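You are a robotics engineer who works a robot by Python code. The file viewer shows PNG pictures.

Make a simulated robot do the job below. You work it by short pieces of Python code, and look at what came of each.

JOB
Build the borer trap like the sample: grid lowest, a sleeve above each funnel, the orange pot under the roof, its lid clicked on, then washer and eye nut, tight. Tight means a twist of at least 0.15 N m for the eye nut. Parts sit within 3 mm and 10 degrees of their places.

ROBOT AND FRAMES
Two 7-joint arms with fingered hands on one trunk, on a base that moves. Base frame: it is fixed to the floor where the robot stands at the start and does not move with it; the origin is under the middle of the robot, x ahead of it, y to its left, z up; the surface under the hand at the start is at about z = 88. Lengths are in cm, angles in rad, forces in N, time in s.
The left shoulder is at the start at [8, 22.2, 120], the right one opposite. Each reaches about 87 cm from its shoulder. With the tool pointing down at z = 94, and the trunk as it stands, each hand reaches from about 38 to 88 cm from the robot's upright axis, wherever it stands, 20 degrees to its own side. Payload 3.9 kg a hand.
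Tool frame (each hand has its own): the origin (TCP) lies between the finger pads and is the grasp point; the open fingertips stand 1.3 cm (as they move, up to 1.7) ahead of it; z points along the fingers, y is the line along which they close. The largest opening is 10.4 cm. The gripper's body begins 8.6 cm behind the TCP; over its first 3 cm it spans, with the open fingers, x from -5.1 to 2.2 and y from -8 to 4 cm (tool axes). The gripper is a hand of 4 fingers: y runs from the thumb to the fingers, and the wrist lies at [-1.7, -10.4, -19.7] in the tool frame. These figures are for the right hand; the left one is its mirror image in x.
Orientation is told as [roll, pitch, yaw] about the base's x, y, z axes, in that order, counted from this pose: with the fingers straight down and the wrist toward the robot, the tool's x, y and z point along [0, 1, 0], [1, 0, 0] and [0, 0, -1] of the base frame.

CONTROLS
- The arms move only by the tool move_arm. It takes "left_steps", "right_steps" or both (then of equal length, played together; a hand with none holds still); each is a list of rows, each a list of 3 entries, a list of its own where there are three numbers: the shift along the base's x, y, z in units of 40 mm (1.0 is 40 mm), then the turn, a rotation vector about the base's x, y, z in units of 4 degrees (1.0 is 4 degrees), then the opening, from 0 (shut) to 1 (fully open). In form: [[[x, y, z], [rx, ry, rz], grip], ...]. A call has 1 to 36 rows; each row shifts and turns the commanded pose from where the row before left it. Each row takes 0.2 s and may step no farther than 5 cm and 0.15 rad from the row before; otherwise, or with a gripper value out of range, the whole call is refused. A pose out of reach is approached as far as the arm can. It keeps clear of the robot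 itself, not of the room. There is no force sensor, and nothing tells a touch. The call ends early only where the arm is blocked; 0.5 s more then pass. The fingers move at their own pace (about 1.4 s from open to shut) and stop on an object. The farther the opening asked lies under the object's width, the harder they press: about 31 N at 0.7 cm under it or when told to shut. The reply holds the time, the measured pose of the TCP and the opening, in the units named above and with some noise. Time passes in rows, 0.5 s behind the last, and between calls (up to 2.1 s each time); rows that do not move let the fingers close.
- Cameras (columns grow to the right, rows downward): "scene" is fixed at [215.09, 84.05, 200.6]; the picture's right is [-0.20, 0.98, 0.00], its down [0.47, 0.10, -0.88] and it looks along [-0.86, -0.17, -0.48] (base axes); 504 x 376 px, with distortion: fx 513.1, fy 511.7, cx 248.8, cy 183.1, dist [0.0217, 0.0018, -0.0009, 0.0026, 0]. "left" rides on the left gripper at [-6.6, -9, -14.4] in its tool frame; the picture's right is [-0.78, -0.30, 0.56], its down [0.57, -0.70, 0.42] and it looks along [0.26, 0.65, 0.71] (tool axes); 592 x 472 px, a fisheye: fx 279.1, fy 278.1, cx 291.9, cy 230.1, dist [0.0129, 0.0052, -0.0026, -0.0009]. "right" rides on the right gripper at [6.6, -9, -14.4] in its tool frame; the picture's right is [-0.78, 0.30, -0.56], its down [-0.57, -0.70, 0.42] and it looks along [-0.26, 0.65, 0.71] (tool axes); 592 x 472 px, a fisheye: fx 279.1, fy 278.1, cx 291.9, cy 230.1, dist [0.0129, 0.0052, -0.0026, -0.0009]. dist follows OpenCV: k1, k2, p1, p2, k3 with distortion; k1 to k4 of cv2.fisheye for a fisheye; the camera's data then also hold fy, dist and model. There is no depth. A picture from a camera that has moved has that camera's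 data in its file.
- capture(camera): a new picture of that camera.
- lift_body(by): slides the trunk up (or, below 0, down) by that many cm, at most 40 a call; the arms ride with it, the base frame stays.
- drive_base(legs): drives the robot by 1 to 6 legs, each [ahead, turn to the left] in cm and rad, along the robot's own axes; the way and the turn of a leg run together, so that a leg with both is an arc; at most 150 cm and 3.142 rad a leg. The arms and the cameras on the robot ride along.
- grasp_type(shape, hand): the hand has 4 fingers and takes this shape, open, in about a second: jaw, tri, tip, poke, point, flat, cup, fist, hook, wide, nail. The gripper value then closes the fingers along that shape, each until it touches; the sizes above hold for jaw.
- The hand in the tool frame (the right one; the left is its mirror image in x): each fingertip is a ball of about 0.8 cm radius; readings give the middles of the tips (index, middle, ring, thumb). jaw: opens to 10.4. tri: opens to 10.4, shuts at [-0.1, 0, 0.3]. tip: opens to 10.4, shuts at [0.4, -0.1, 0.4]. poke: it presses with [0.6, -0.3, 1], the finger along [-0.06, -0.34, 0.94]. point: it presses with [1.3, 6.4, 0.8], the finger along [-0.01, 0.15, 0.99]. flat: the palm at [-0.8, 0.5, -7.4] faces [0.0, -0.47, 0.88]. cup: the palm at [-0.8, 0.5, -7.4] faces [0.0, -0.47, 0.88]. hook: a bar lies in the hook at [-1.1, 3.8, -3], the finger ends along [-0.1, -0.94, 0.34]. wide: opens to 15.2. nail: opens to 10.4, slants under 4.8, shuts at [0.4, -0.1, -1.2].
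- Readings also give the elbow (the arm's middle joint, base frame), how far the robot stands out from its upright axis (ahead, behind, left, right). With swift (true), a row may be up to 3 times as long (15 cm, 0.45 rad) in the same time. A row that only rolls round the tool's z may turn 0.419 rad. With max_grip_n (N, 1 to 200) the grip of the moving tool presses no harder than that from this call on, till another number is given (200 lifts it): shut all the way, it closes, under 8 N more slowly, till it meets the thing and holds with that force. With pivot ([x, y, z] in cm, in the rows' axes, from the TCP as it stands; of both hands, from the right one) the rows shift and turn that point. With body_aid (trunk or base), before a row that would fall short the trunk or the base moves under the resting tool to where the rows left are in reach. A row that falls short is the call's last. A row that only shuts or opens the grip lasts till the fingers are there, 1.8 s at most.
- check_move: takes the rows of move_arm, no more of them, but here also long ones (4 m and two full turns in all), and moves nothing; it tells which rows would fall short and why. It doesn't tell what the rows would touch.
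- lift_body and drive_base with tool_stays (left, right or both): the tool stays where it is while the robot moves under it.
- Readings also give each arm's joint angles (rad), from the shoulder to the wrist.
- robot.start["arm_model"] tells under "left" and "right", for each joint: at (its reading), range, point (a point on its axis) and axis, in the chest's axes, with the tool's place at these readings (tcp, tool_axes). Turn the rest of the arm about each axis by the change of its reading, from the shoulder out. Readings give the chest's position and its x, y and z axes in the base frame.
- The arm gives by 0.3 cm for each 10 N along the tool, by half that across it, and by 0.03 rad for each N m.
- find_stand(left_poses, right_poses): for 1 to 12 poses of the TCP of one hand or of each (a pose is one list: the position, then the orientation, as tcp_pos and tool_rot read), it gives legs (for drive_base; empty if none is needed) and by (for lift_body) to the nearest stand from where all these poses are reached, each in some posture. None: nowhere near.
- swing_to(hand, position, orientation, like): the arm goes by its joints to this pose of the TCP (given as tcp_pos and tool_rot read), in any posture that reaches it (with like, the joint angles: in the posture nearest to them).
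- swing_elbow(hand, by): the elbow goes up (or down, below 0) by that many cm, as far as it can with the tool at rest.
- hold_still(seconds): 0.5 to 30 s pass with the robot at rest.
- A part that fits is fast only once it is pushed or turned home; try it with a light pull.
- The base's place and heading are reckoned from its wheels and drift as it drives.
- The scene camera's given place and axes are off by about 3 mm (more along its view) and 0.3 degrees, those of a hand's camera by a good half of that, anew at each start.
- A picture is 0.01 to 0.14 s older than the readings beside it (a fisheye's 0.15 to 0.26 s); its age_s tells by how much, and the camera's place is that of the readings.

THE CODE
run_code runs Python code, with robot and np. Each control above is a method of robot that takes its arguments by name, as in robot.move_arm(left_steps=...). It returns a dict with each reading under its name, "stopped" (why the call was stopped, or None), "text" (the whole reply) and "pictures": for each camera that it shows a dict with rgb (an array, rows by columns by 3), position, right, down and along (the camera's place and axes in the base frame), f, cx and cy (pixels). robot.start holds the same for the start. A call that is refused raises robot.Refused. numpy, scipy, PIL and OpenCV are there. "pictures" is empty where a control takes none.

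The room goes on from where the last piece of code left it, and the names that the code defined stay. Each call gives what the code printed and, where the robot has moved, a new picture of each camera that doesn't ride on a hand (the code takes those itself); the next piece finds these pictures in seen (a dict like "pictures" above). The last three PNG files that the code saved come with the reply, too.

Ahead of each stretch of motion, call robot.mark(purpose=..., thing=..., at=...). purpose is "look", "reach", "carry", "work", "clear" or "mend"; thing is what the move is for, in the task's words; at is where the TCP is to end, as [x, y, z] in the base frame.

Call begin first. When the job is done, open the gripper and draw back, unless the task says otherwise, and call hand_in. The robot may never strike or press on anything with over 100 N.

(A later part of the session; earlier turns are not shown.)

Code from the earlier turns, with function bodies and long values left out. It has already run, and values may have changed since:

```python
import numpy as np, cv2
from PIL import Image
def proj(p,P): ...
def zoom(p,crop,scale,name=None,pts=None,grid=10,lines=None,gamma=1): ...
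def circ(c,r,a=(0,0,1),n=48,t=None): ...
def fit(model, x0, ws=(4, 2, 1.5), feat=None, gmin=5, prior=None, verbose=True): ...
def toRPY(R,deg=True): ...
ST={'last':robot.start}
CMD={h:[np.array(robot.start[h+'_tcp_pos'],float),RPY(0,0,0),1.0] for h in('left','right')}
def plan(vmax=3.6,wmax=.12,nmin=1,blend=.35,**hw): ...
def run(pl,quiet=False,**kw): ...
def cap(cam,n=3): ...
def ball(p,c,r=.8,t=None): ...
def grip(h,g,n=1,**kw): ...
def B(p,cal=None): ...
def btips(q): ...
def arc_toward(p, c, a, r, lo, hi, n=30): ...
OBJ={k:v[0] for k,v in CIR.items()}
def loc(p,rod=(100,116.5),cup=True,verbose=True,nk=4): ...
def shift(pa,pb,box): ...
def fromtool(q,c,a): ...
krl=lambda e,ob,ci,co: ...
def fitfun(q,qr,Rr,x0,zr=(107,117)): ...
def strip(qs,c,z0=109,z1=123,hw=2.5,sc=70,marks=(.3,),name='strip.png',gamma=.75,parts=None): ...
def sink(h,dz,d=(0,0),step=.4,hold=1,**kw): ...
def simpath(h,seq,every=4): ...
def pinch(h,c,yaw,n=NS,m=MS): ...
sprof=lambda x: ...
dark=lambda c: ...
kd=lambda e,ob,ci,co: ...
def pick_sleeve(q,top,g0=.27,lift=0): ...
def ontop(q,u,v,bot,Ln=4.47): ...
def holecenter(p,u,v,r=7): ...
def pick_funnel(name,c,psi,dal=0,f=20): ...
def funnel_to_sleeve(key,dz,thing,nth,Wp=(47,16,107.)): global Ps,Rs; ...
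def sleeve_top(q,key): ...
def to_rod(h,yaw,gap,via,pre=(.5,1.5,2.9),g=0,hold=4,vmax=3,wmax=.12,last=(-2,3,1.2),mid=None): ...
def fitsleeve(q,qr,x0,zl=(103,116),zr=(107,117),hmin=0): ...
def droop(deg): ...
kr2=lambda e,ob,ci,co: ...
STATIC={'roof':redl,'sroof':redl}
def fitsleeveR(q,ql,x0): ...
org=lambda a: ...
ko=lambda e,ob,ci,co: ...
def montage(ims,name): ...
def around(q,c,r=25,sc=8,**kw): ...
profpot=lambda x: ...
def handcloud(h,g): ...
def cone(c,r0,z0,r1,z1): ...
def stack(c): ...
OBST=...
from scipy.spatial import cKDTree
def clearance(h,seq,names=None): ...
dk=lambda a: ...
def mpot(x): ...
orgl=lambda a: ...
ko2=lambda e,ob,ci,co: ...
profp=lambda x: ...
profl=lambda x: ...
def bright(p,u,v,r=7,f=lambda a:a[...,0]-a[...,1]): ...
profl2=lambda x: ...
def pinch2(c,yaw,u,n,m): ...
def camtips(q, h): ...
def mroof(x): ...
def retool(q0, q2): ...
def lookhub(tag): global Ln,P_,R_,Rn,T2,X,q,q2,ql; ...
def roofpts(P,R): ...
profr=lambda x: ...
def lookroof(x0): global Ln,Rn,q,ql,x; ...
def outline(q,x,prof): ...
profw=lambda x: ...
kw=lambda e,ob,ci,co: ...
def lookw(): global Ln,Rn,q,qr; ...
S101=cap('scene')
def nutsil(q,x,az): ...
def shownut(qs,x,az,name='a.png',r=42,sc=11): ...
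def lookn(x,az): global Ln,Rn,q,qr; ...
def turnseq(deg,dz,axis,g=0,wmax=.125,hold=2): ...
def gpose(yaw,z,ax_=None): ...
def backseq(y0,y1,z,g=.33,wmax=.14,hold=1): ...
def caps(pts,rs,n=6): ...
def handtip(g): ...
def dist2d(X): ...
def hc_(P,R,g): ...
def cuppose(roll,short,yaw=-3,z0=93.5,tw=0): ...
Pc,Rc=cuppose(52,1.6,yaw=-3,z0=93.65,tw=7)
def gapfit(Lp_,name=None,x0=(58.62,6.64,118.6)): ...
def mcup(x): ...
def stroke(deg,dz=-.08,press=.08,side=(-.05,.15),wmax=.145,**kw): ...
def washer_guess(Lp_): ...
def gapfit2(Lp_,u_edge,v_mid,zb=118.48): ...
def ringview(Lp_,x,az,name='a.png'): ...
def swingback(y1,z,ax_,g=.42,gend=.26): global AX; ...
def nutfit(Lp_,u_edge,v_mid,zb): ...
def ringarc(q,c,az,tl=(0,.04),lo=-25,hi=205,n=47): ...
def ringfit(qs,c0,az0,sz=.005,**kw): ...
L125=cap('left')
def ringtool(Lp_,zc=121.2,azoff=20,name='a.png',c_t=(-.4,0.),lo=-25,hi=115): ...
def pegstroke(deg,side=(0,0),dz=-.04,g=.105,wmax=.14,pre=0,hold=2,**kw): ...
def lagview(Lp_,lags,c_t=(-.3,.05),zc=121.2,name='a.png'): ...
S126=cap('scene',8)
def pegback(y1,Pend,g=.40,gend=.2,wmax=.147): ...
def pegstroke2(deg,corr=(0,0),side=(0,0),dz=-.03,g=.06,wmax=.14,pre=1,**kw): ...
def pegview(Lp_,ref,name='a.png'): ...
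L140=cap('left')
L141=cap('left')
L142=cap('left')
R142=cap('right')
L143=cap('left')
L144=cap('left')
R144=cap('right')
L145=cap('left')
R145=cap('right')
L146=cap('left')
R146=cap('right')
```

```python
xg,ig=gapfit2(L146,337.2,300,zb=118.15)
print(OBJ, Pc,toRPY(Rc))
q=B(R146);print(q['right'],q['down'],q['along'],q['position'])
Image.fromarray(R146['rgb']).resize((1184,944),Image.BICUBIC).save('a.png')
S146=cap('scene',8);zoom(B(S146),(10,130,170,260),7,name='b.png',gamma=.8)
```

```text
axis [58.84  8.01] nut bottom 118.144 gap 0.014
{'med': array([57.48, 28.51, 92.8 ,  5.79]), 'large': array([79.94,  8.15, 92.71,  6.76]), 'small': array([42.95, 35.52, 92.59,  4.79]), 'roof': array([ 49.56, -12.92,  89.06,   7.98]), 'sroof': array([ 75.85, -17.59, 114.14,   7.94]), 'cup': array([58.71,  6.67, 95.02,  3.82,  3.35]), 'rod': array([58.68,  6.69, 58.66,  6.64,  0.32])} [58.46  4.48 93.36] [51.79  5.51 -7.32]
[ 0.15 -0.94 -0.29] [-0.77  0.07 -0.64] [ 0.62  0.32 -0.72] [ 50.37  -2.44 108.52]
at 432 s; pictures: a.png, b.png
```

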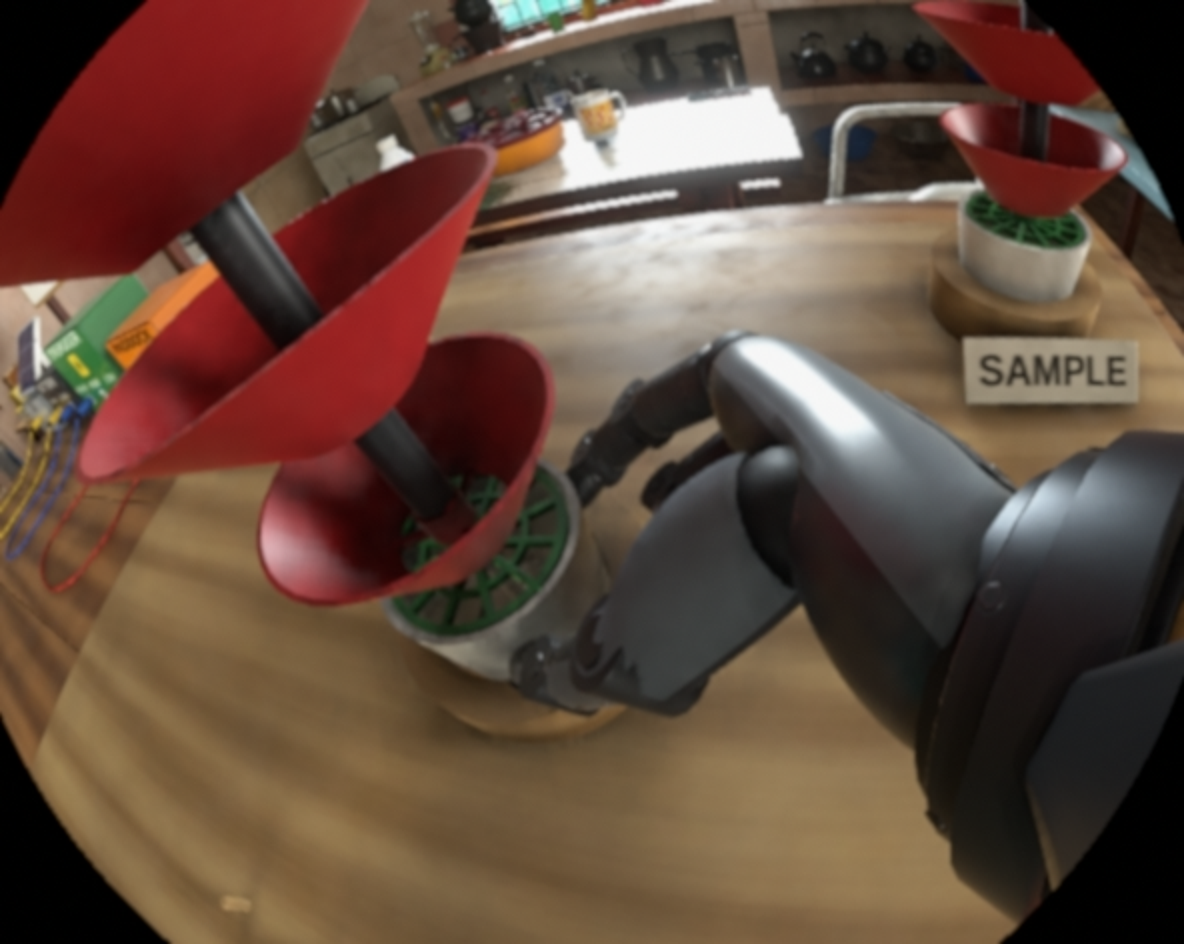

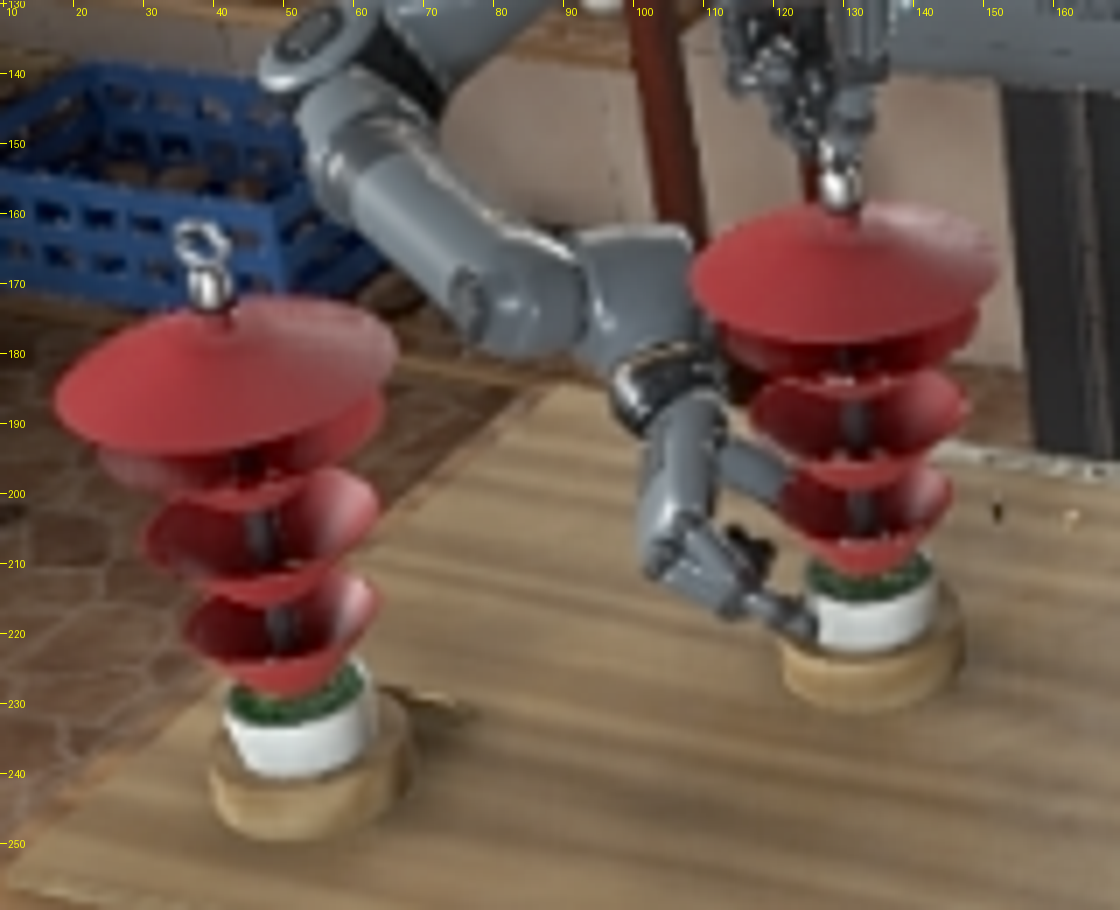

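```python
pegback(62,[58.46,8.1,121.58])
L147=cap('left');print(ST['last']['left_fingertips']);pegview(L147,L125)
```

```text
rows 25 every row is in reach
left fingertips at the last pose, as now bent (base frame): [[59.7, 8.7, 121.5], [57.9, 9.4, 121.5], [55.5, 9.0, 127.4], [57.9, 7.2, 121.5]]
left t 438.0 pos [ 58.62   8.08 121.87] rpy [ 0.   -0.23 61.08] w 1.8 err [ 0.16 -0.02  0.29] [ 0.2  -0.11 -0.92] q [ 2.34  0.78 -1.88  1.64  1.85 -1.7   2.14]
[[-0.81, 1.36, 0.27], [1.09, 1.31, 0.23], [3.04, -0.75, -5.66], [-0.15, -1.08, 0.04]]
at 438 s; pictures: scene, a.png
```

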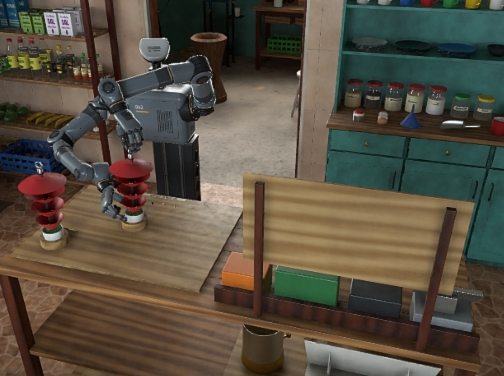

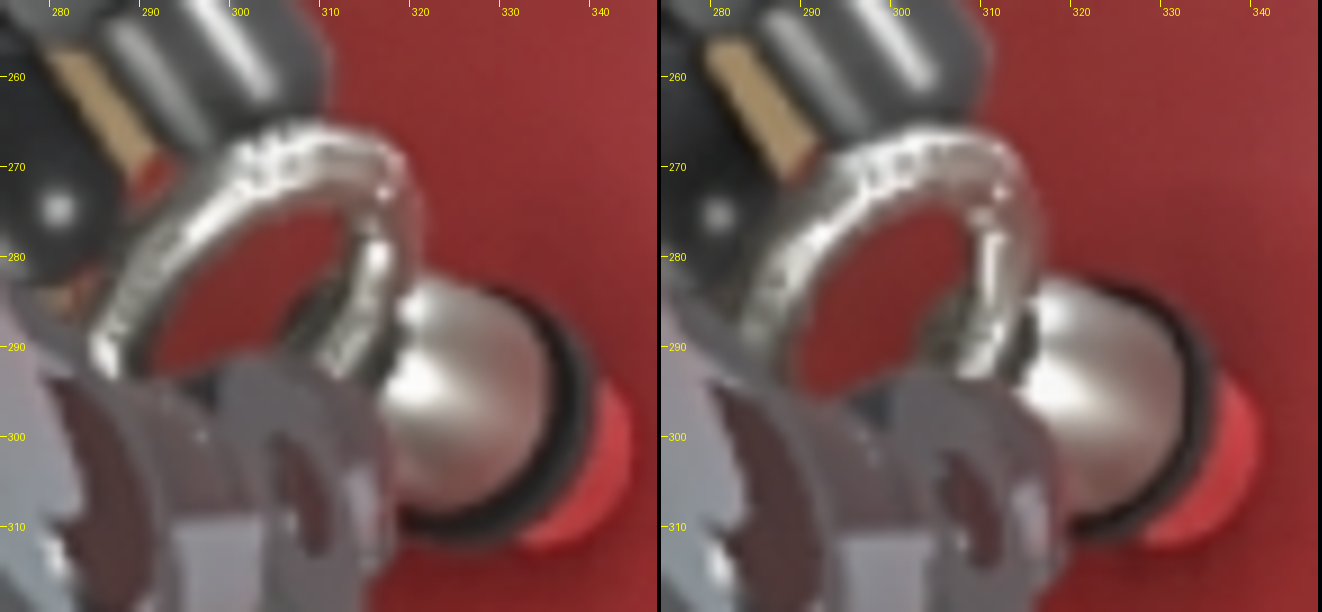

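```python
xg,_=gapfit2(L147,336.3,296,zb=118.05)
pegstroke2(-55,corr=(-.03,.15),side=(-.06,-.05),dz=-.15)
L148=cap('left');print(ST['last']['left_fingertips']);pegview(L148,L144)
R148=cap('right');montage([zoom(B(k),(170,190,340,380),4,gamma=.7) for k in (R146,R148)],'b.png')
```

```text
axis [58.56  8.26] nut bottom 117.966 gap -0.164
left t 440.5 pos [ 58.71   8.56 121.76] rpy [-0.11  0.29  6.25] w 0.36 err [0.11 0.2  0.33] [-0.15  0.27 -0.75] q [ 2.27  1.14 -1.81  1.95  1.61 -1.21  1.36]
[[-0.93, 1.11, 0.37], [1.08, 0.63, 0.44], [2.99, -0.59, -5.95], [-0.04, -0.97, 0.31]]
at 440 s; pictures: scene, a.png, b.png
```

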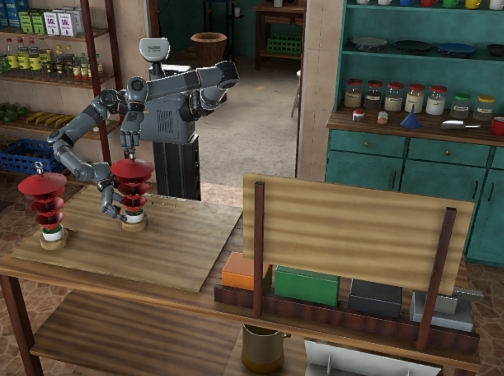

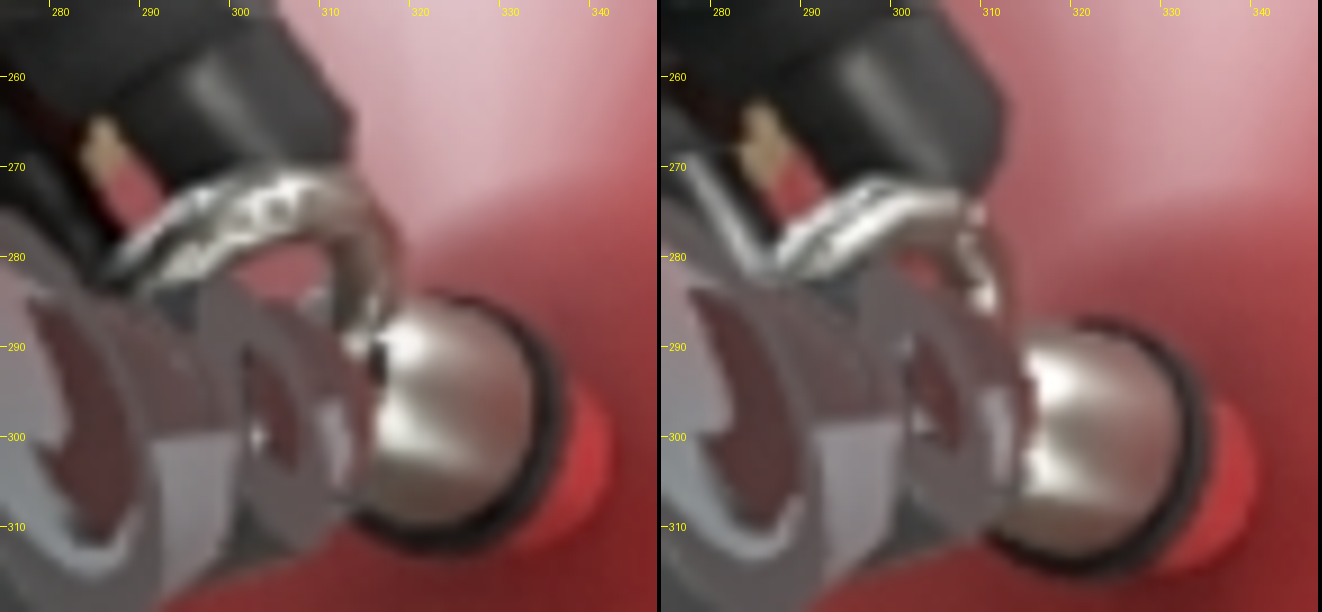

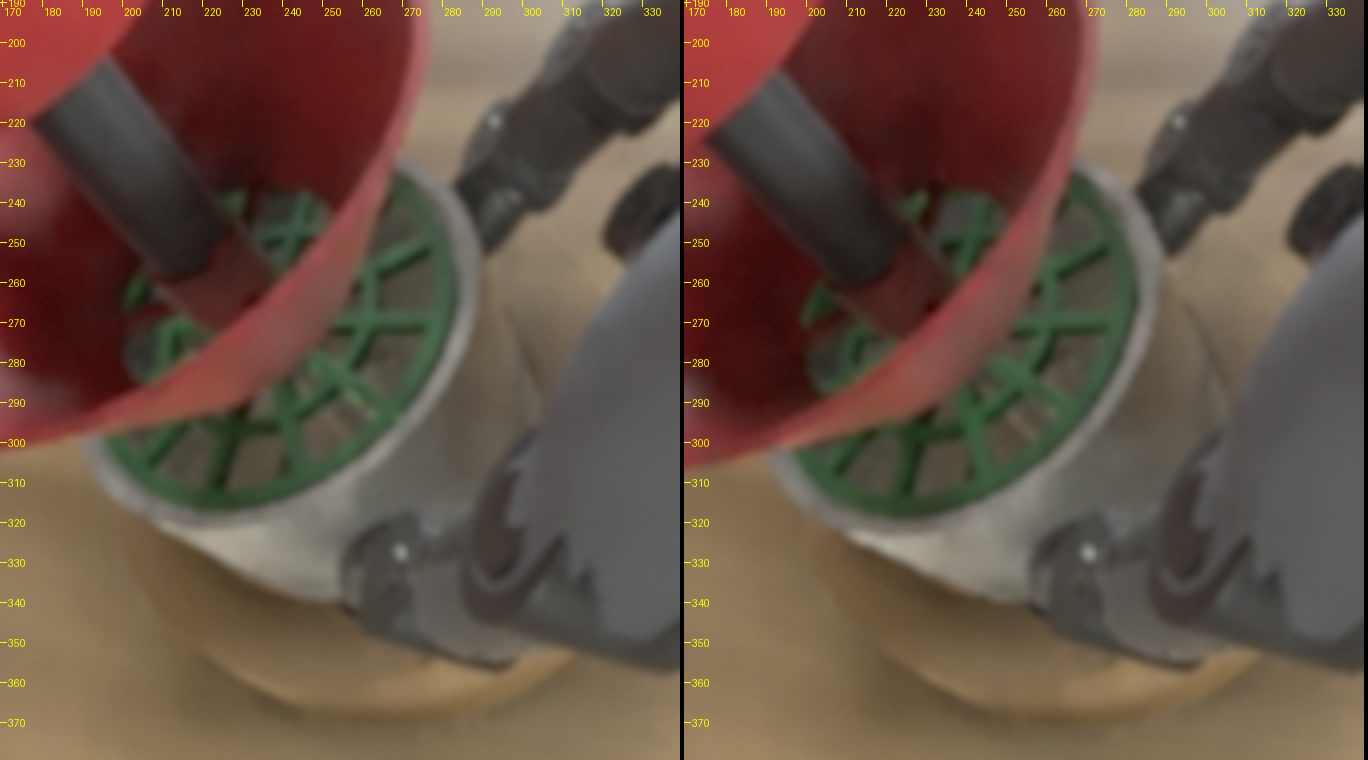

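```python
lagview(L148,(26,34,42),c_t=(.03,-.2),zc=121.15)
print({k:(len(v),v.min(0).round(1),v.max(0).round(1)) for k,v in OBST.items()})
P,R,_=CMD['right']
for dy in (0,.5,1,1.5,2,2.5):
    print(dy,end=' ');clearance('right',[(P+[0,dy,0],R,.7)])
print(ST['last']['text'])
```

```text
{'sample': (3416, array([ 67.8, -25.6,  89.1]), array([ 83.8,  -9.6, 122.5])), 'stack': (2440, array([51.8, -0.1, 89.1]), array([ 65.4,  13.5, 111.1])), 'rod': (32, array([ 58.6,   6.7, 113.2]), array([ 58.6,   6.7, 119.4])), 'roof': (1464, array([ 50.6,  -1.3, 114.1]), array([ 66.6,  14.7, 117.8])), 'label': (66, array([ 68.4, -22.7,  89.2]), array([ 70.6, -12.2,  91.5])), 'pot': (488, array([ 56.8,   4.8, 113. ]), array([ 60.5,   8.6, 116.3])), 'roof2': (1464, array([ 50.6,  -1.3, 114. ]), array([ 66.6,  14.7, 123. ])), 'lefthand': (59, array([ 52. ,  17.9, 112.2]), array([ 70.2,  38.6, 124.9]))}
0 right 1 {'sample': (np.float64(11.8), 0), 'stack': (np.float64(-0.5), 0), 'rod': (np.float64(9.9), 0), 'roof': (np.float64(4.1), 0), 'label': (np.float64(10.9), 0), 'pot': (np.float64(8.2), 0), 'roof2': (np.float64(4.1), 0), 'lefthand': (np.float64(23.8), 0)}
0.5 right 1 {'sample': (np.float64(12.1), 0), 'stack': (np.float64(-0.6), 0), 'rod': (np.float64(9.6), 0), 'roof': (np.float64(4.0), 0), 'label': (np.float64(11.2), 0), 'pot': (np.float64(7.8), 0), 'roof2': (np.float64(3.9), 0), 'lefthand': (np.float64(23.5), 0)}
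1 right 1 {'sample': (np.float64(12.4), 0), 'stack': (np.float64(-0.7), 0), 'rod': (np.float64(9.3), 0), 'roof': (np.float64(3.8), 0), 'label': (np.float64(11.5), 0), 'pot': (np.float64(7.5), 0), 'roof2': (np.float64(3.7), 0), 'lefthand': (np.float64(23.2), 0)}
1.5 right 1 {'sample': (np.float64(12.7), 0), 'stack': (np.float64(-0.7), 0), 'rod': (np.float64(9.0), 0), 'roof': (np.float64(3.6), 0), 'label': (np.float64(11.8), 0), 'pot': (np.float64(7.2), 0), 'roof2': (np.float64(3.6), 0), 'lefthand': (np.float64(22.9), 0)}
2 right 1 {'sample': (np.float64(12.9), 0), 'stack': (np.float64(-0.7), 0), 'rod': (np.float64(8.7), 0), 'roof': (np.float64(3.5), 0), 'label': (np.float64(12.0), 0), 'pot': (np.float64(7.0), 0), 'roof2': (np.float64(3.4), 0), 'lefthand': (np.float64(22.5), 0)}
2.5 right 1 {'sample': (np.float64(13.2), 0), 'stack': (np.float64(-0.9), 0), 'rod': (np.float64(8.4), 0), 'roof': (np.float64(3.4), 0), 'label': (np.float64(12.2), 0), 'pot': (np.float64(6.7), 0), 'roof2': (np.float64(3.3), 0), 'lefthand': (np.float64(22.2), 0)}
clock: 440.5
left_tcp_pos: [58.71, 8.56, 121.76]
left_tool_rot: [-0.002, 0.005, 0.109]
left_gripper_width: 0.36
left_shape: tri
left_fingertips: [[-0.93, 1.11, 0.37], [1.08, 0.63, 0.44], [2.99, -0.59, -5.95], [-0.04, -0.97, 0.31]]
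left_joint angles: [2.269, 1.141, -1.81, 1.95, 1.609, -1.213, 1.356]
left_elbow: [25.4, 36.28, 141.43]
right_tcp_pos: [58.92, 4.14, 93.37]
right_tool_rot: [0.905, 0.098, -0.125]
right_gripper_width: 4.79
right_shape: tip
right_fingertips: [[0.85, 2.9, 0.46], [-1.1, -0.19, -5.71], [-3.02, -0.49, -6.36], [-0.09, -3.46, 0.25]]
right_joint angles: [0.756, 0.815, -0.864, 1.691, -2.241, 0.62, -1.698]
right_elbow: [27.77, -39.03, 107.02]
left joints allow a turn about the tool's z of: [2.443, -1.92]
trunk travel left (down, up): [-65.0, 29.0]
robot x, y, heading: [0.36, -0.02, -0.003]
stands out: [64.2, 23.5, 43.4, 47.0]
chest position: [-0.11, -0.03, 119.7]
chest axes: [[1.0, -0.0001, 0.0], [0.0001, 1.0, 0.0009], [0.0, -0.0009, 1.0]]
at 440 s; pictures: a.png
```

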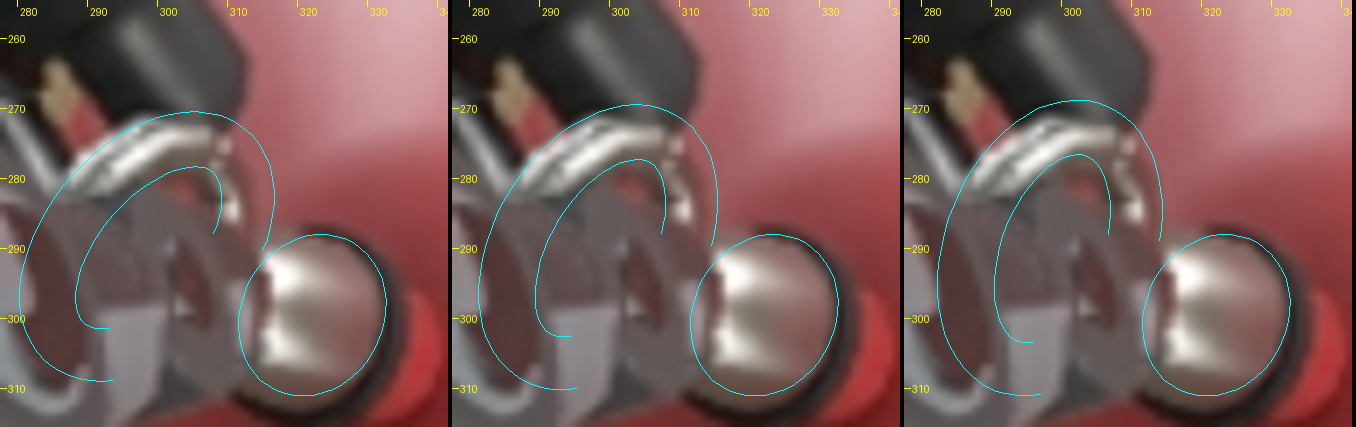

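```python
st=OBST['stack'];fun=st[st[:,2]>95.6];T_=cKDTree(fun)
P,R,_=CMD['right']
for dy in (0,.5,1,1.5,2,2.5):
  for g in (.62,.8):
    H=handcloud('right',g);W=P+[0,dy,0]+H[:,:3]@R.T;d=T_.query(W)[0]-H[:,3];i=np.argsort(d)[:3]
    print(dy,g,[(H[j,:3].round(1).tolist(),round(d[j],1)) for j in i])
q=B(R148);print(btips(q))
# lean from the scene camera: roof rim and cup rim against the sample's
S148=cap('scene',12);qs=B(S148)
def rimfit(q,c,r,lo=-100,hi=100,ft=None):
    m=lambda x:[(q,arc_toward(q,np.r_[x,c[2]],(0,0,1),r,lo,hi,40),ft)]
    return fit(m,c[:2],ws=(3,1.5,1),gmin=3)
print(STATIC.keys())
print('roof',rimfit(qs,(58.6,8.0,114.1),7.96,ft=STATIC['sroof']),'sample',rimfit(qs,(75.85,-17.6,114.1),7.96,ft=STATIC['sroof']))
zoom(qs,(95,130,170,240),8,name='a.png',gamma=.8,lines=[circ((58.62,6.64,114.1),7.96),circ((58.62,6.64,95.05),3.8)])
```

```text
0 0.62 [([0.0, -4.3, -0.6], np.float64(1.9)), ([0.0, -4.0, 0.3], np.float64(2.0)), ([0.0, -4.5, -1.5], np.float64(2.0))]
0 0.8 [([0.0, -5.5, -4.2], np.float64(2.3)), ([0.0, -5.0, -0.6], np.float64(2.3)), ([0.0, -5.2, -1.5], np.float64(2.4))]
0.5 0.62 [([0.0, -4.3, -0.6], np.float64(1.7)), ([0.0, -4.5, -1.5], np.float64(1.8)), ([0.0, -4.0, 0.3], np.float64(1.9))]
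0.5 0.8 [([0.0, -5.5, -4.2], np.float64(2.1)), ([0.0, -5.5, -5.2], np.float64(2.2)), ([0.0, -5.0, -0.6], np.float64(2.2))]
1 0.62 [([0.0, -4.5, -1.5], np.float64(1.6)), ([0.0, -4.3, -0.6], np.float64(1.6)), ([0.0, -5.2, -4.2], np.float64(1.7))]
1 0.8 [([0.0, -5.5, -4.2], np.float64(1.8)), ([0.0, -5.5, -5.2], np.float64(1.9)), ([0.0, -5.5, -6.2], np.float64(2.0))]
1.5 0.62 [([0.0, -5.2, -4.2], np.float64(1.4)), ([0.0, -4.5, -1.5], np.float64(1.5)), ([0.0, -5.2, -5.2], np.float64(1.5))]
1.5 0.8 [([0.0, -5.5, -4.2], np.float64(1.6)), ([0.0, -5.5, -5.2], np.float64(1.7)), ([-1.0, -0.5, -5.5], np.float64(1.7))]
2 0.62 [([0.0, -5.2, -4.2], np.float64(1.2)), ([-1.0, -0.5, -5.5], np.float64(1.2)), ([0.0, -5.2, -5.2], np.float64(1.2))]
2 0.8 [([-1.0, -0.5, -5.5], np.float64(1.2)), ([0.0, -5.5, -4.2], np.float64(1.4)), ([0.0, -5.5, -5.2], np.float64(1.4))]
2.5 0.62 [([-1.0, -0.5, -5.5], np.float64(0.8)), ([0.7, 0.0, -10.0], np.float64(1.0)), ([0.0, -5.2, -4.2], np.float64(1.0))]
2.5 0.8 [([-1.0, -0.5, -5.5], np.float64(0.8)), ([0.7, 0.0, -10.0], np.float64(1.0)), ([-1.0, 2.0, -3.5], np.float64(1.1))]
[[61.97  4.65 93.47]
 [58.38 -1.   96.04]
 [57.77 -2.64 94.96]
 [55.54  4.71 93.48]]
dict_keys(['sroof'])
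   n 29 med res 0.2
   n 36 med res 0.33
roof [58.85  8.56] sample [ 76.34 -17.08]
at 440 s; pictures: a.png
```

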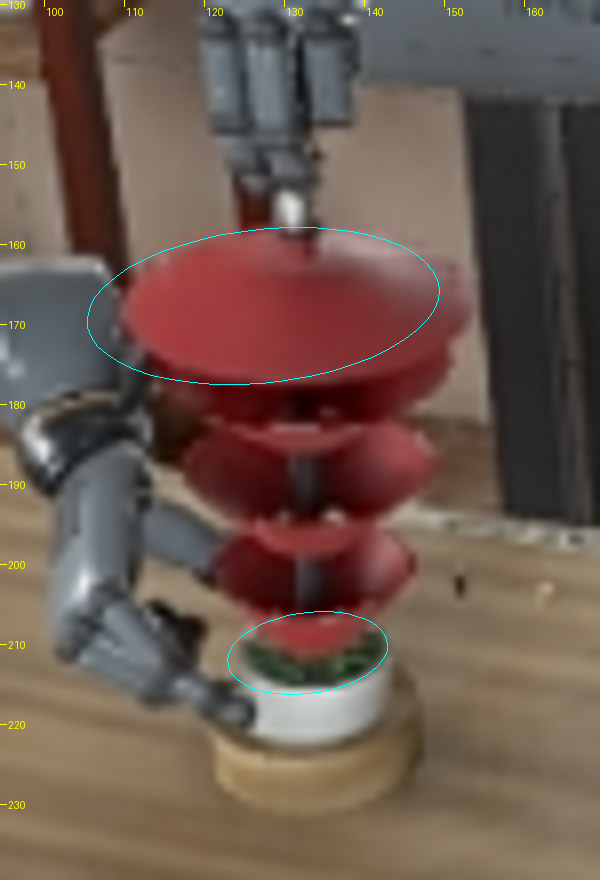

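```python
ql=loc(L148,rod=None,cup=False);qr=loc(R148,rod=None,cup=False)
print('left',retool(B(L148),ql)[0],B(L148)['P']);print('right',retool(B(R148),qr)[0],B(R148)['P'])
def cupfit(q,z=95.02):
    m=lambda x:[(q,arc_toward(q,np.r_[x,z],(0,0,1),3.35,-75,85,40),lambda a:a[...,0]-.0*a[...,1])]
    x=fit(m,(58.7,7.0),ws=(6,2,1.2),gmin=3);return x,m(x)
x,m=cupfit(B(R148));print('cup in robot frame',x)
zoom(B(R148),(170,190,340,380),5,name='a.png',gamma=.7,lines=[m[0][1],circ(np.r_[x,95.02],3.82)])
```

```text
loc left [-0.1  -0.05 -0.04 -0.01 -0.15 -0.01] sd [0.02 0.02 0.02 0.01 0.02 0.01] [(46, 0.23), (108, 0.16), (61, 0.24), (69, 0.18), (96, 0.17)]
loc right [-0.02  0.01  0.04  0.04 -0.07 -0.11] sd [0.06 0.05 0.07 0.06 0.04 0.02] [(32, 0.15), (23, 0.19), (7, 0.78), (7, 0.18)]
left [ 58.59   8.52 121.7 ] [ 58.65   8.57 121.73]
right [58.97  4.14 93.42] [58.96  4.13 93.37]
   n 40 med res 0.54
cup in robot frame [58.83  7.22]
at 440 s; pictures: a.png
```

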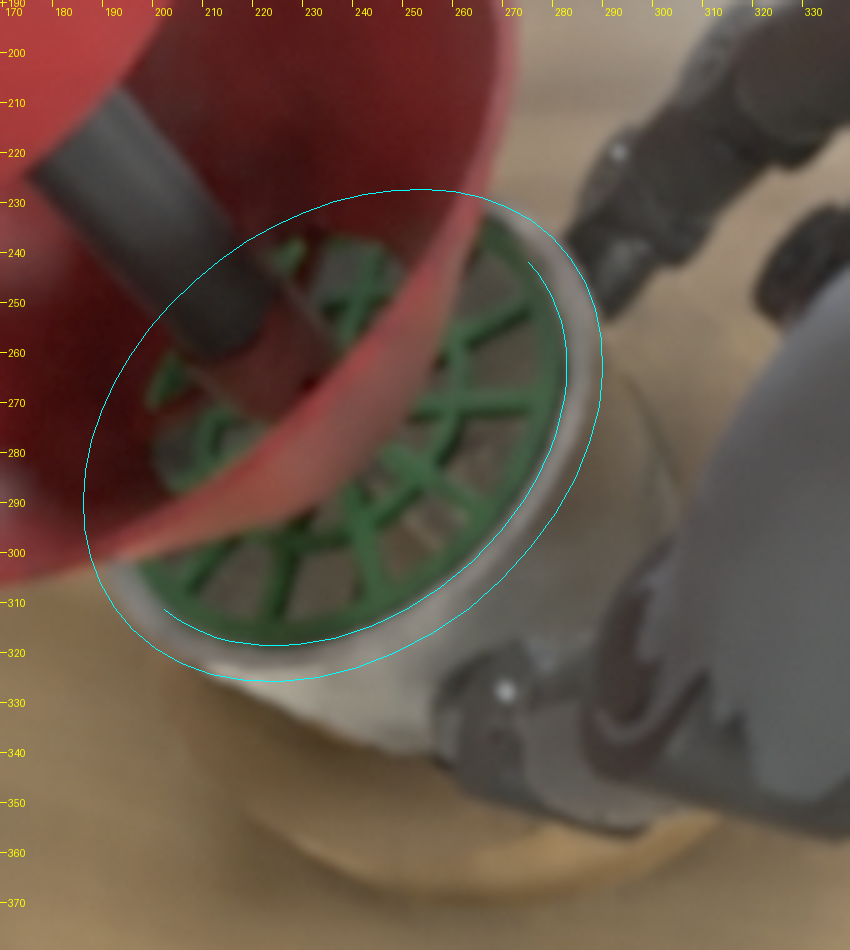

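```python
Pr,Rr,_=CMD['right'];Pl,Rl,gl=CMD['left']
Pr2=np.array([58.58,5.95,93.3]);Pl2=np.array([58.66,6.85,Pl[2]-.08])
robot.mark(purpose='mend',thing='cup of the borer trap',at=[float(v) for v in Pr2])
run({'right':[(Pr,Rr,.9)]},quiet=True)
pl=plan(vmax=.45,nmin=5,left=[(Pl2,Rl,gl)],right=[(Pr2,Rr,.9)])
pl['left']+=[(Pl2+[-.05,.05,0],Rl,.2)]*2;pl['right']+=[pl['right'][-1]]*2
run(pl)
L149=cap('left');R149=cap('right');print(ST['last']['left_fingertips'],ST['last']['right_fingertips']);pegview(L149,L125)
x,m=cupfit(B(R149));print('cup',x,btips(B(R149)))
zoom(B(R149),(150,120,400,400),4,name='b.png',gamma=.7,lines=[circ((58.66,6.66,95.02),3.82)])
```

```text
left t 444.4 pos [ 58.67   6.86 121.61] rpy [0.   0.29 6.19] w 2.09 err [ 0.06 -0.04  0.26] [-0.03  0.28 -0.81] q [ 2.26  1.1  -1.8   1.93  1.61 -1.22  1.38]
right t 444.4 pos [58.69  5.66 93.45] rpy [51.85  5.61 -7.16] w 9.26 err [ 0.11 -0.29  0.15] [0.07 0.1  0.16] q [ 0.76  0.77 -0.87  1.69 -2.3   0.65 -1.66]
[[-0.86, 1.86, 0.33], [1.13, 1.8, 0.35], [3.0, -0.62, -5.34], [0.02, -1.88, 0.32]] [[1.26, 5.38, 0.36], [-1.13, -0.28, -4.65], [-2.97, -0.68, -5.41], [-0.02, -5.63, 0.34]]
   n 38 med res 0.21
cup [58.8   7.04] [[64.26  6.1  93.65]
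 [58.11  1.42 95.42]
 [57.4  -0.24 94.48]
 [53.19  6.69 93.74]]
at 445 s; pictures: scene, a.png, b.png
```

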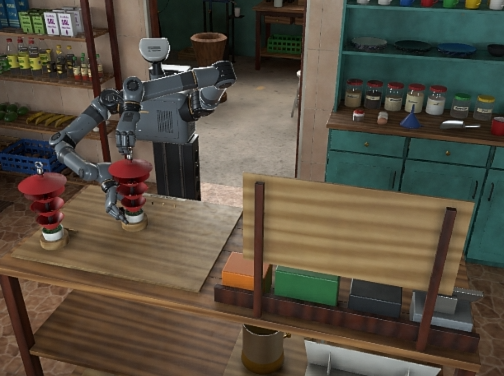

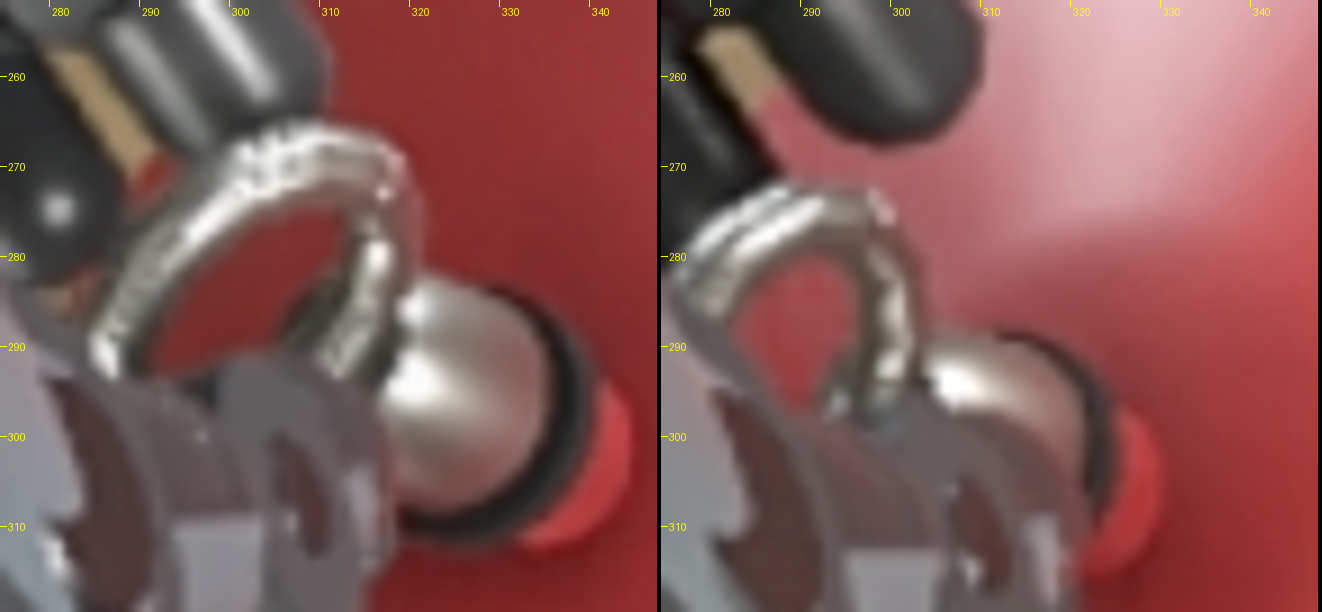

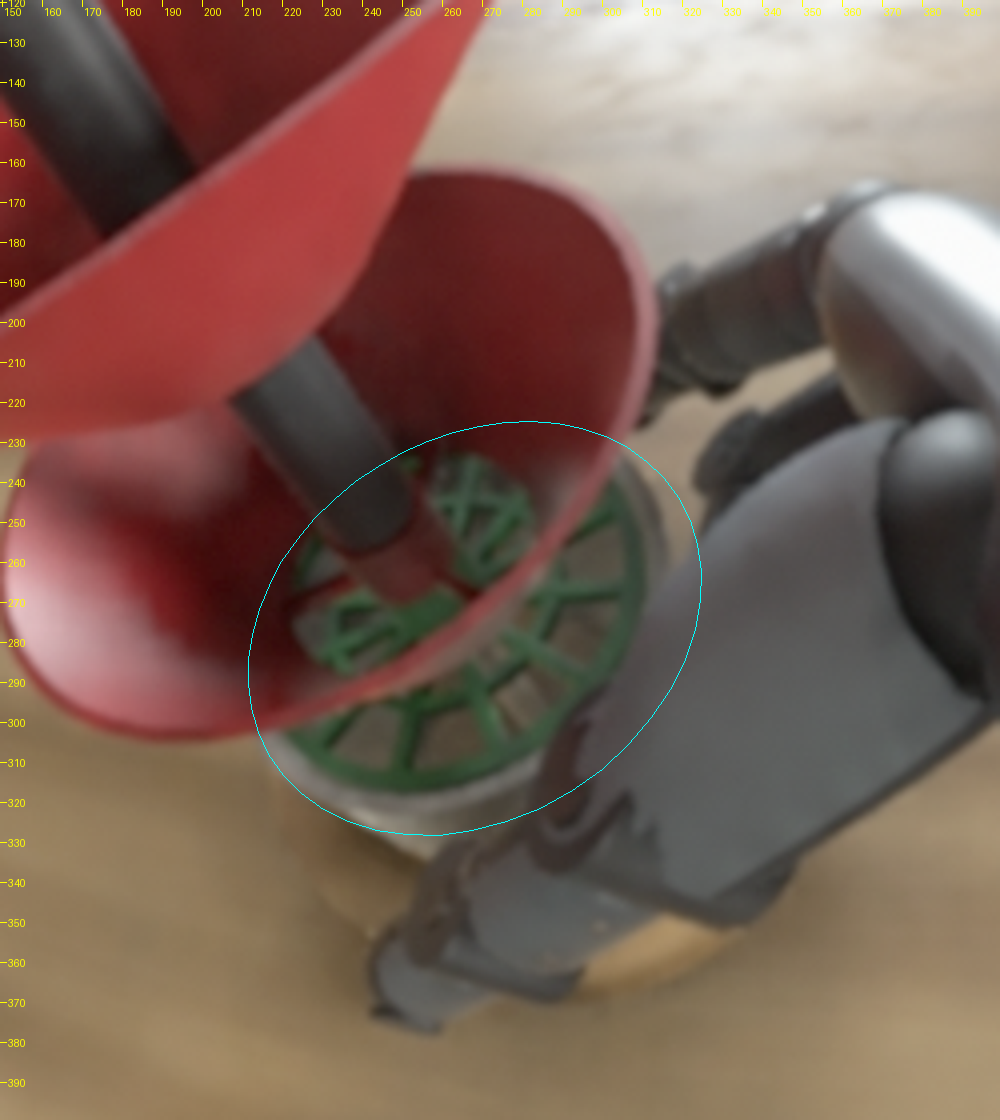

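```python
S149=cap('scene',16)
sn=[(k,v['rd']['clock']) for k,v in list(globals().items()) if isinstance(v,dict) and v.get('cam')=='scene' and 'rd' in v]
print(sorted(sn,key=lambda a:a[1]))
```

```text
[('cs', 174.5), ('S', 174.5), ('S77', 218.5), ('S101', 279.6), ('S126', 364.0), ('S142', 419.5), ('S146', 432.5), ('qs', 440.5), ('S148', 440.5), ('S149', 444.4)]
at 445 s; pictures: none, as the robot has not moved
```

```python
for nm,S_ in (('S126',S126),('S148',S148),('S149',S149)):
    print(nm,{k:shift(S101,S_,b).round(2) for k,b in dict(roof=(104,160,154,178),fun2=(136,182,152,198),fun1=(134,198,149,209),cup=(132,209,146,223),base=(124,225,149,234),sample=(15,170,68,200)).items()})
montage([zoom(B(k),(95,135,165,240),7,gamma=.8) for k in (S101,S148,S149)],'a.png')
q=B(S101);print(proj(q,np.array([[58.6,6.6,95],[58.6,7.6,95],[59.6,6.6,95],[58.6,6.6,96]])))
```

```text
S126 {'roof': array([1.42, 0.08]), 'fun2': array([1.17, 0.14]), 'fun1': array([1.12, 0.25]), 'cup': array([0.26, 0.15]), 'base': array([0.07, 0.12]), 'sample': array([ 0.1 , -0.05])}
S148 {'roof': array([ 2.53, -0.54]), 'fun2': array([2.7 , 0.13]), 'fun1': array([2.16, 0.02]), 'cup': array([0.41, 0.16]), 'base': array([0.17, 0.08]), 'sample': array([ 0.16, -0.04])}
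S149 {'roof': array([ 1.7 , -0.12]), 'fun2': array([1.34, 0.15]), 'fun1': array([1.39, 0.27]), 'cup': array([0.42, 0.25]), 'base': array([0.23, 0.06]), 'sample': array([ 0.16, -0.03])}
[[132.92 211.12]
 [135.35 211.41]
 [131.9  212.46]
 [132.65 208.93]]
at 445 s; pictures: a.png
```

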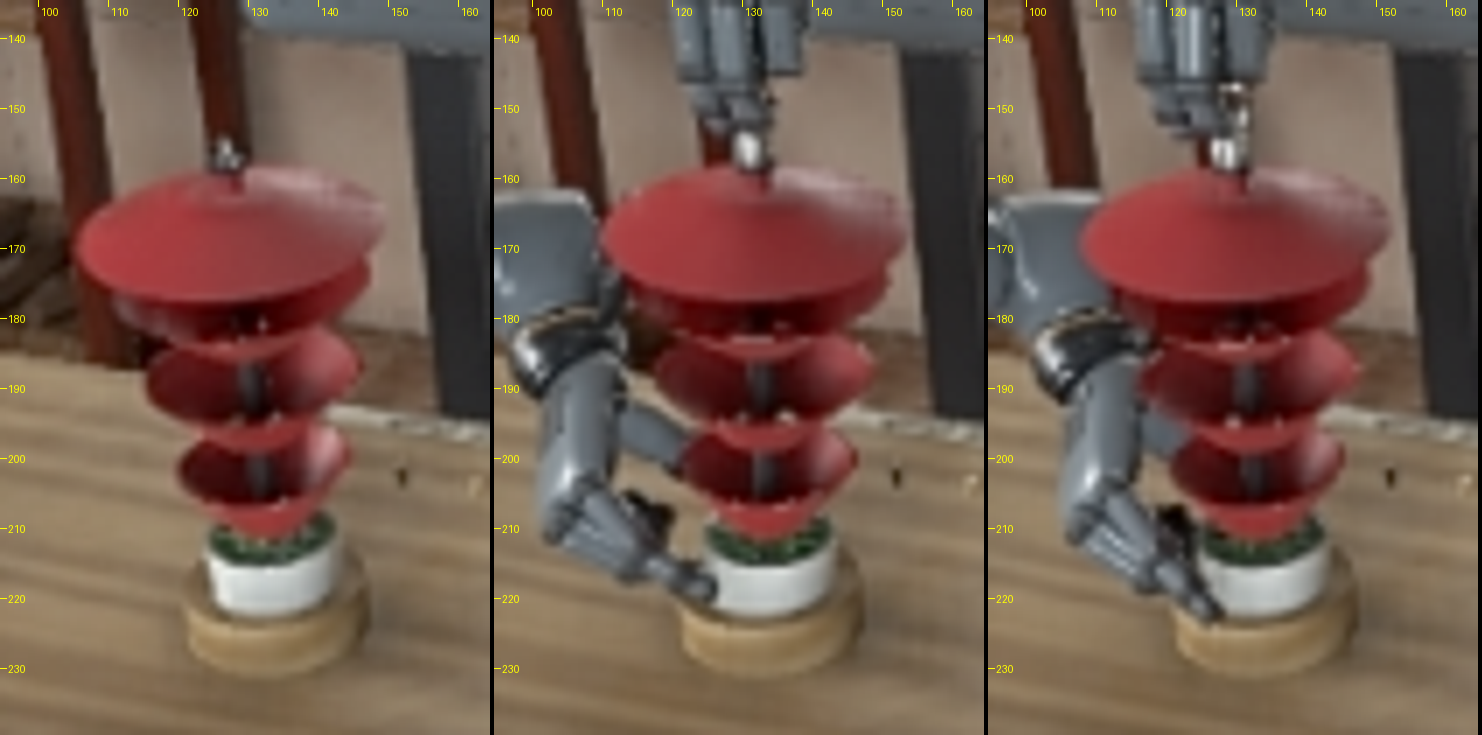

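```python
Pr,Rr,_=CMD['right'];Pl,Rl,gl=CMD['left']
Pr2=Pr+[.05,.3,-.05];Pl2=Pl+[.13,.93,-.05]
robot.mark(purpose='reach',thing='cup of the borer trap and eye nut',at=[float(v) for v in Pr2])
pl=plan(vmax=.5,nmin=2,left=[(Pl2,Rl,.2)],right=[(Pr2,Rr,.8)])
run(pl,quiet=True)
grip('right',0,max_grip_n=14)
L150=cap('left');R150=cap('right');print(ST['last']['left_fingertips'],ST['last']['right_fingertips']);pegview(L150,L125)
x,m=cupfit(B(R150));print('cup',x,btips(B(R150)))
montage([zoom(B(k),(170,150,380,390),3,gamma=.7) for k in (R149,R150)],'b.png')
```

```text
right t 448.3 pos [58.7   5.79 93.36] rpy [51.91  5.56 -7.22] w 6.54 err [ 0.07 -0.46  0.11] [0.12 0.03 0.09] q [ 0.77  0.77 -0.86  1.69 -2.3   0.65 -1.65]
[[-0.86, 1.86, 0.33], [1.13, 1.8, 0.35], [3.0, -0.62, -5.34], [0.02, -1.88, 0.32]] [[1.05, 3.65, 0.45], [-1.12, -0.39, -4.88], [-2.97, -0.67, -5.65], [-0.12, -4.07, 0.31]]
   n 40 med res 0.19
cup [58.74  7.04] [[62.55  6.3  93.58]
 [58.01  1.3  95.55]
 [57.42 -0.39 94.6 ]
 [54.74  6.45 93.5 ]]
at 448 s; pictures: scene, a.png, b.png
```

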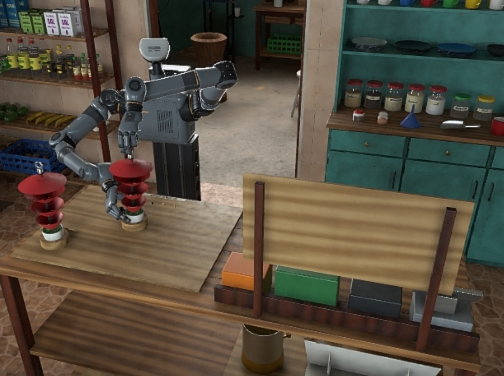

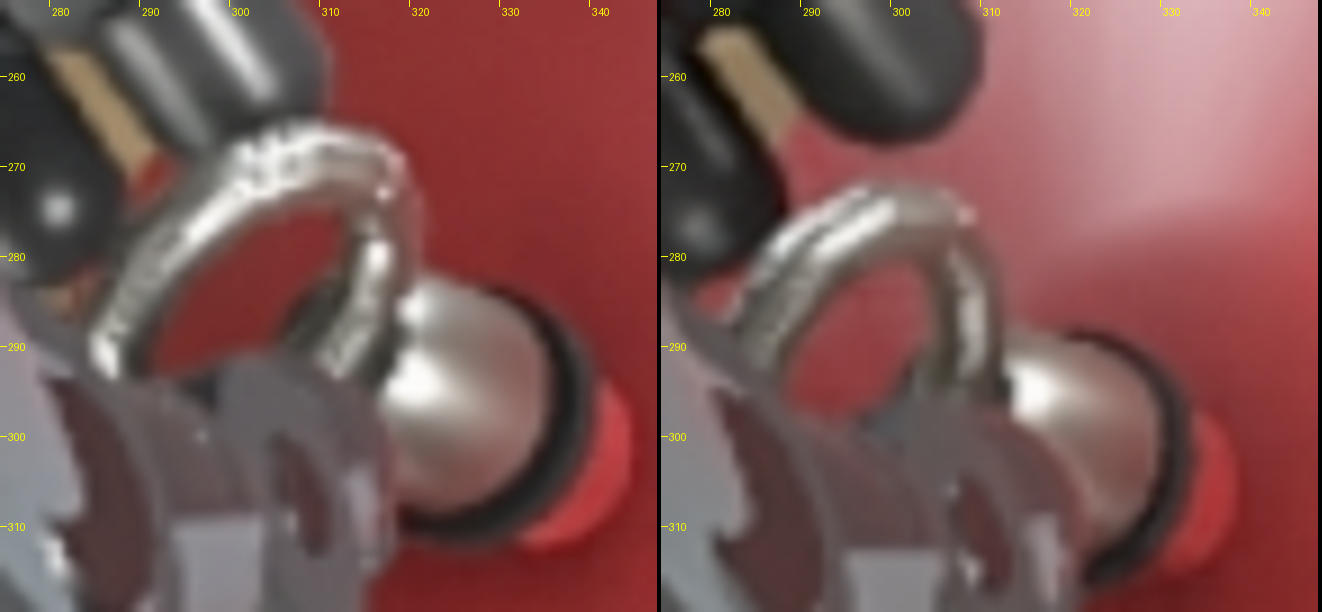

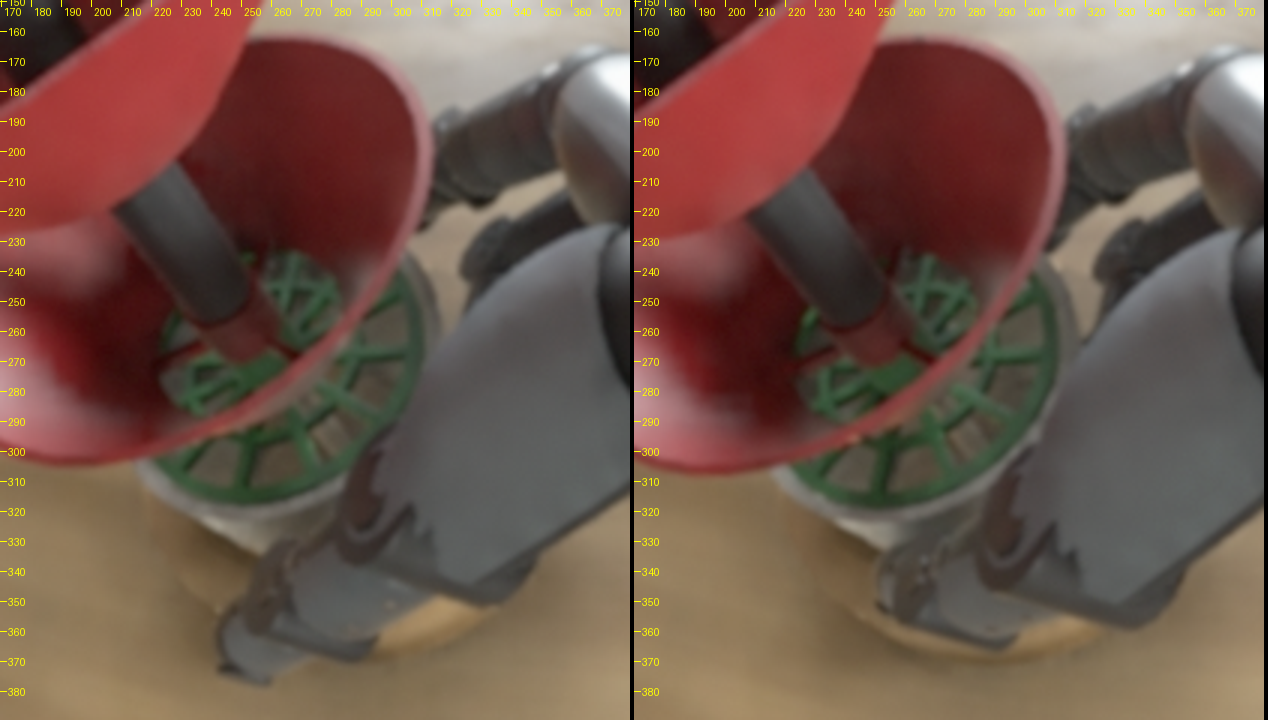

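```python
print(ST['last']['text'])
R150b=cap('right',10);q=B(R150b)
P,R=q['P'],q['R'];T=btips(q)
zoom(q,(270,190,400,320),9,name='a.png',gamma=.55,lines=[ball(q,t,.8) for t in T]+[circ((58.64,6.62,91.7),5.2)])
S150=cap('scene',16);montage([zoom(B(k),(100,190,155,236),14,gamma=.7) for k in (S149,S150)],'b.png')
print({k:shift(R149,R150b,b).round(2) for k,b in dict(table=(60,380,200,460),label=(470,160,580,210),far=(380,10,460,60)).items()})
print({k:shift(S101,S150,b).round(2) for k,b in dict(roof=(140,160,156,178),fun2=(136,182,152,198),fun1=(134,198,149,209),cup=(132,209,146,223),base=(128,225,149,234),sample=(15,170,68,200)).items()})
print({k:shift(S101,S149,b).round(2) for k,b in dict(roof=(140,160,156,178),fun2=(136,182,152,198),fun1=(134,198,149,209),cup=(132,209,146,223),base=(128,225,149,234),sample=(15,170,68,200)).items()})
```

```text
clock: 448.3
left_tcp_pos: [58.83, 7.76, 121.59]
left_tool_rot: [0.0, 0.005, 0.109]
left_gripper_width: 2.1
left_shape: tri
left_fingertips: [[-0.86, 1.86, 0.33], [1.13, 1.8, 0.35], [3.0, -0.62, -5.34], [0.02, -1.88, 0.32]]
left_joint angles: [2.258, 1.121, -1.796, 1.941, 1.606, -1.22, 1.368]
left_elbow: [26.06, 35.61, 141.47]
right_tcp_pos: [58.7, 5.79, 93.36]
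right_tool_rot: [0.906, 0.097, -0.126]
right_gripper_width: 6.54
right_shape: tip
right_fingertips: [[1.05, 3.65, 0.45], [-1.12, -0.39, -4.88], [-2.97, -0.67, -5.65], [-0.12, -4.07, 0.31]]
right_joint angles: [0.766, 0.77, -0.864, 1.688, -2.3, 0.649, -1.653]
right_elbow: [28.61, -37.89, 106.2]
right joints allow a turn about the tool's z of: [5.76, -2.967]
trunk travel left (down, up): [-65.0, 29.0]
robot x, y, heading: [0.36, -0.02, -0.003]
stands out: [64.5, 23.5, 43.0, 45.8]
chest position: [0.08, -0.21, 119.74]
chest axes: [[1.0, 0.0002, -0.0003], [-0.0002, 1.0, 0.0006], [0.0003, -0.0006, 1.0]]
{'table': array([0.52, 0.73]), 'label': array([0.78, 0.35]), 'far': array([0.11, 0.02])}
{'roof': array([0.69, 1.6 ]), 'fun2': array([1.64, 0.  ]), 'fun1': array([1.72, 0.12]), 'cup': array([0.69, 0.03]), 'base': array([0.  , 0.21]), 'sample': array([ 0.17, -0.03])}
{'roof': array([0.68, 1.22]), 'fun2': array([1.34, 0.15]), 'fun1': array([1.39, 0.27]), 'cup': array([0.42, 0.25]), 'base': array([0.05, 0.12]), 'sample': array([ 0.16, -0.03])}
at 448 s; pictures: a.png, b.png
```

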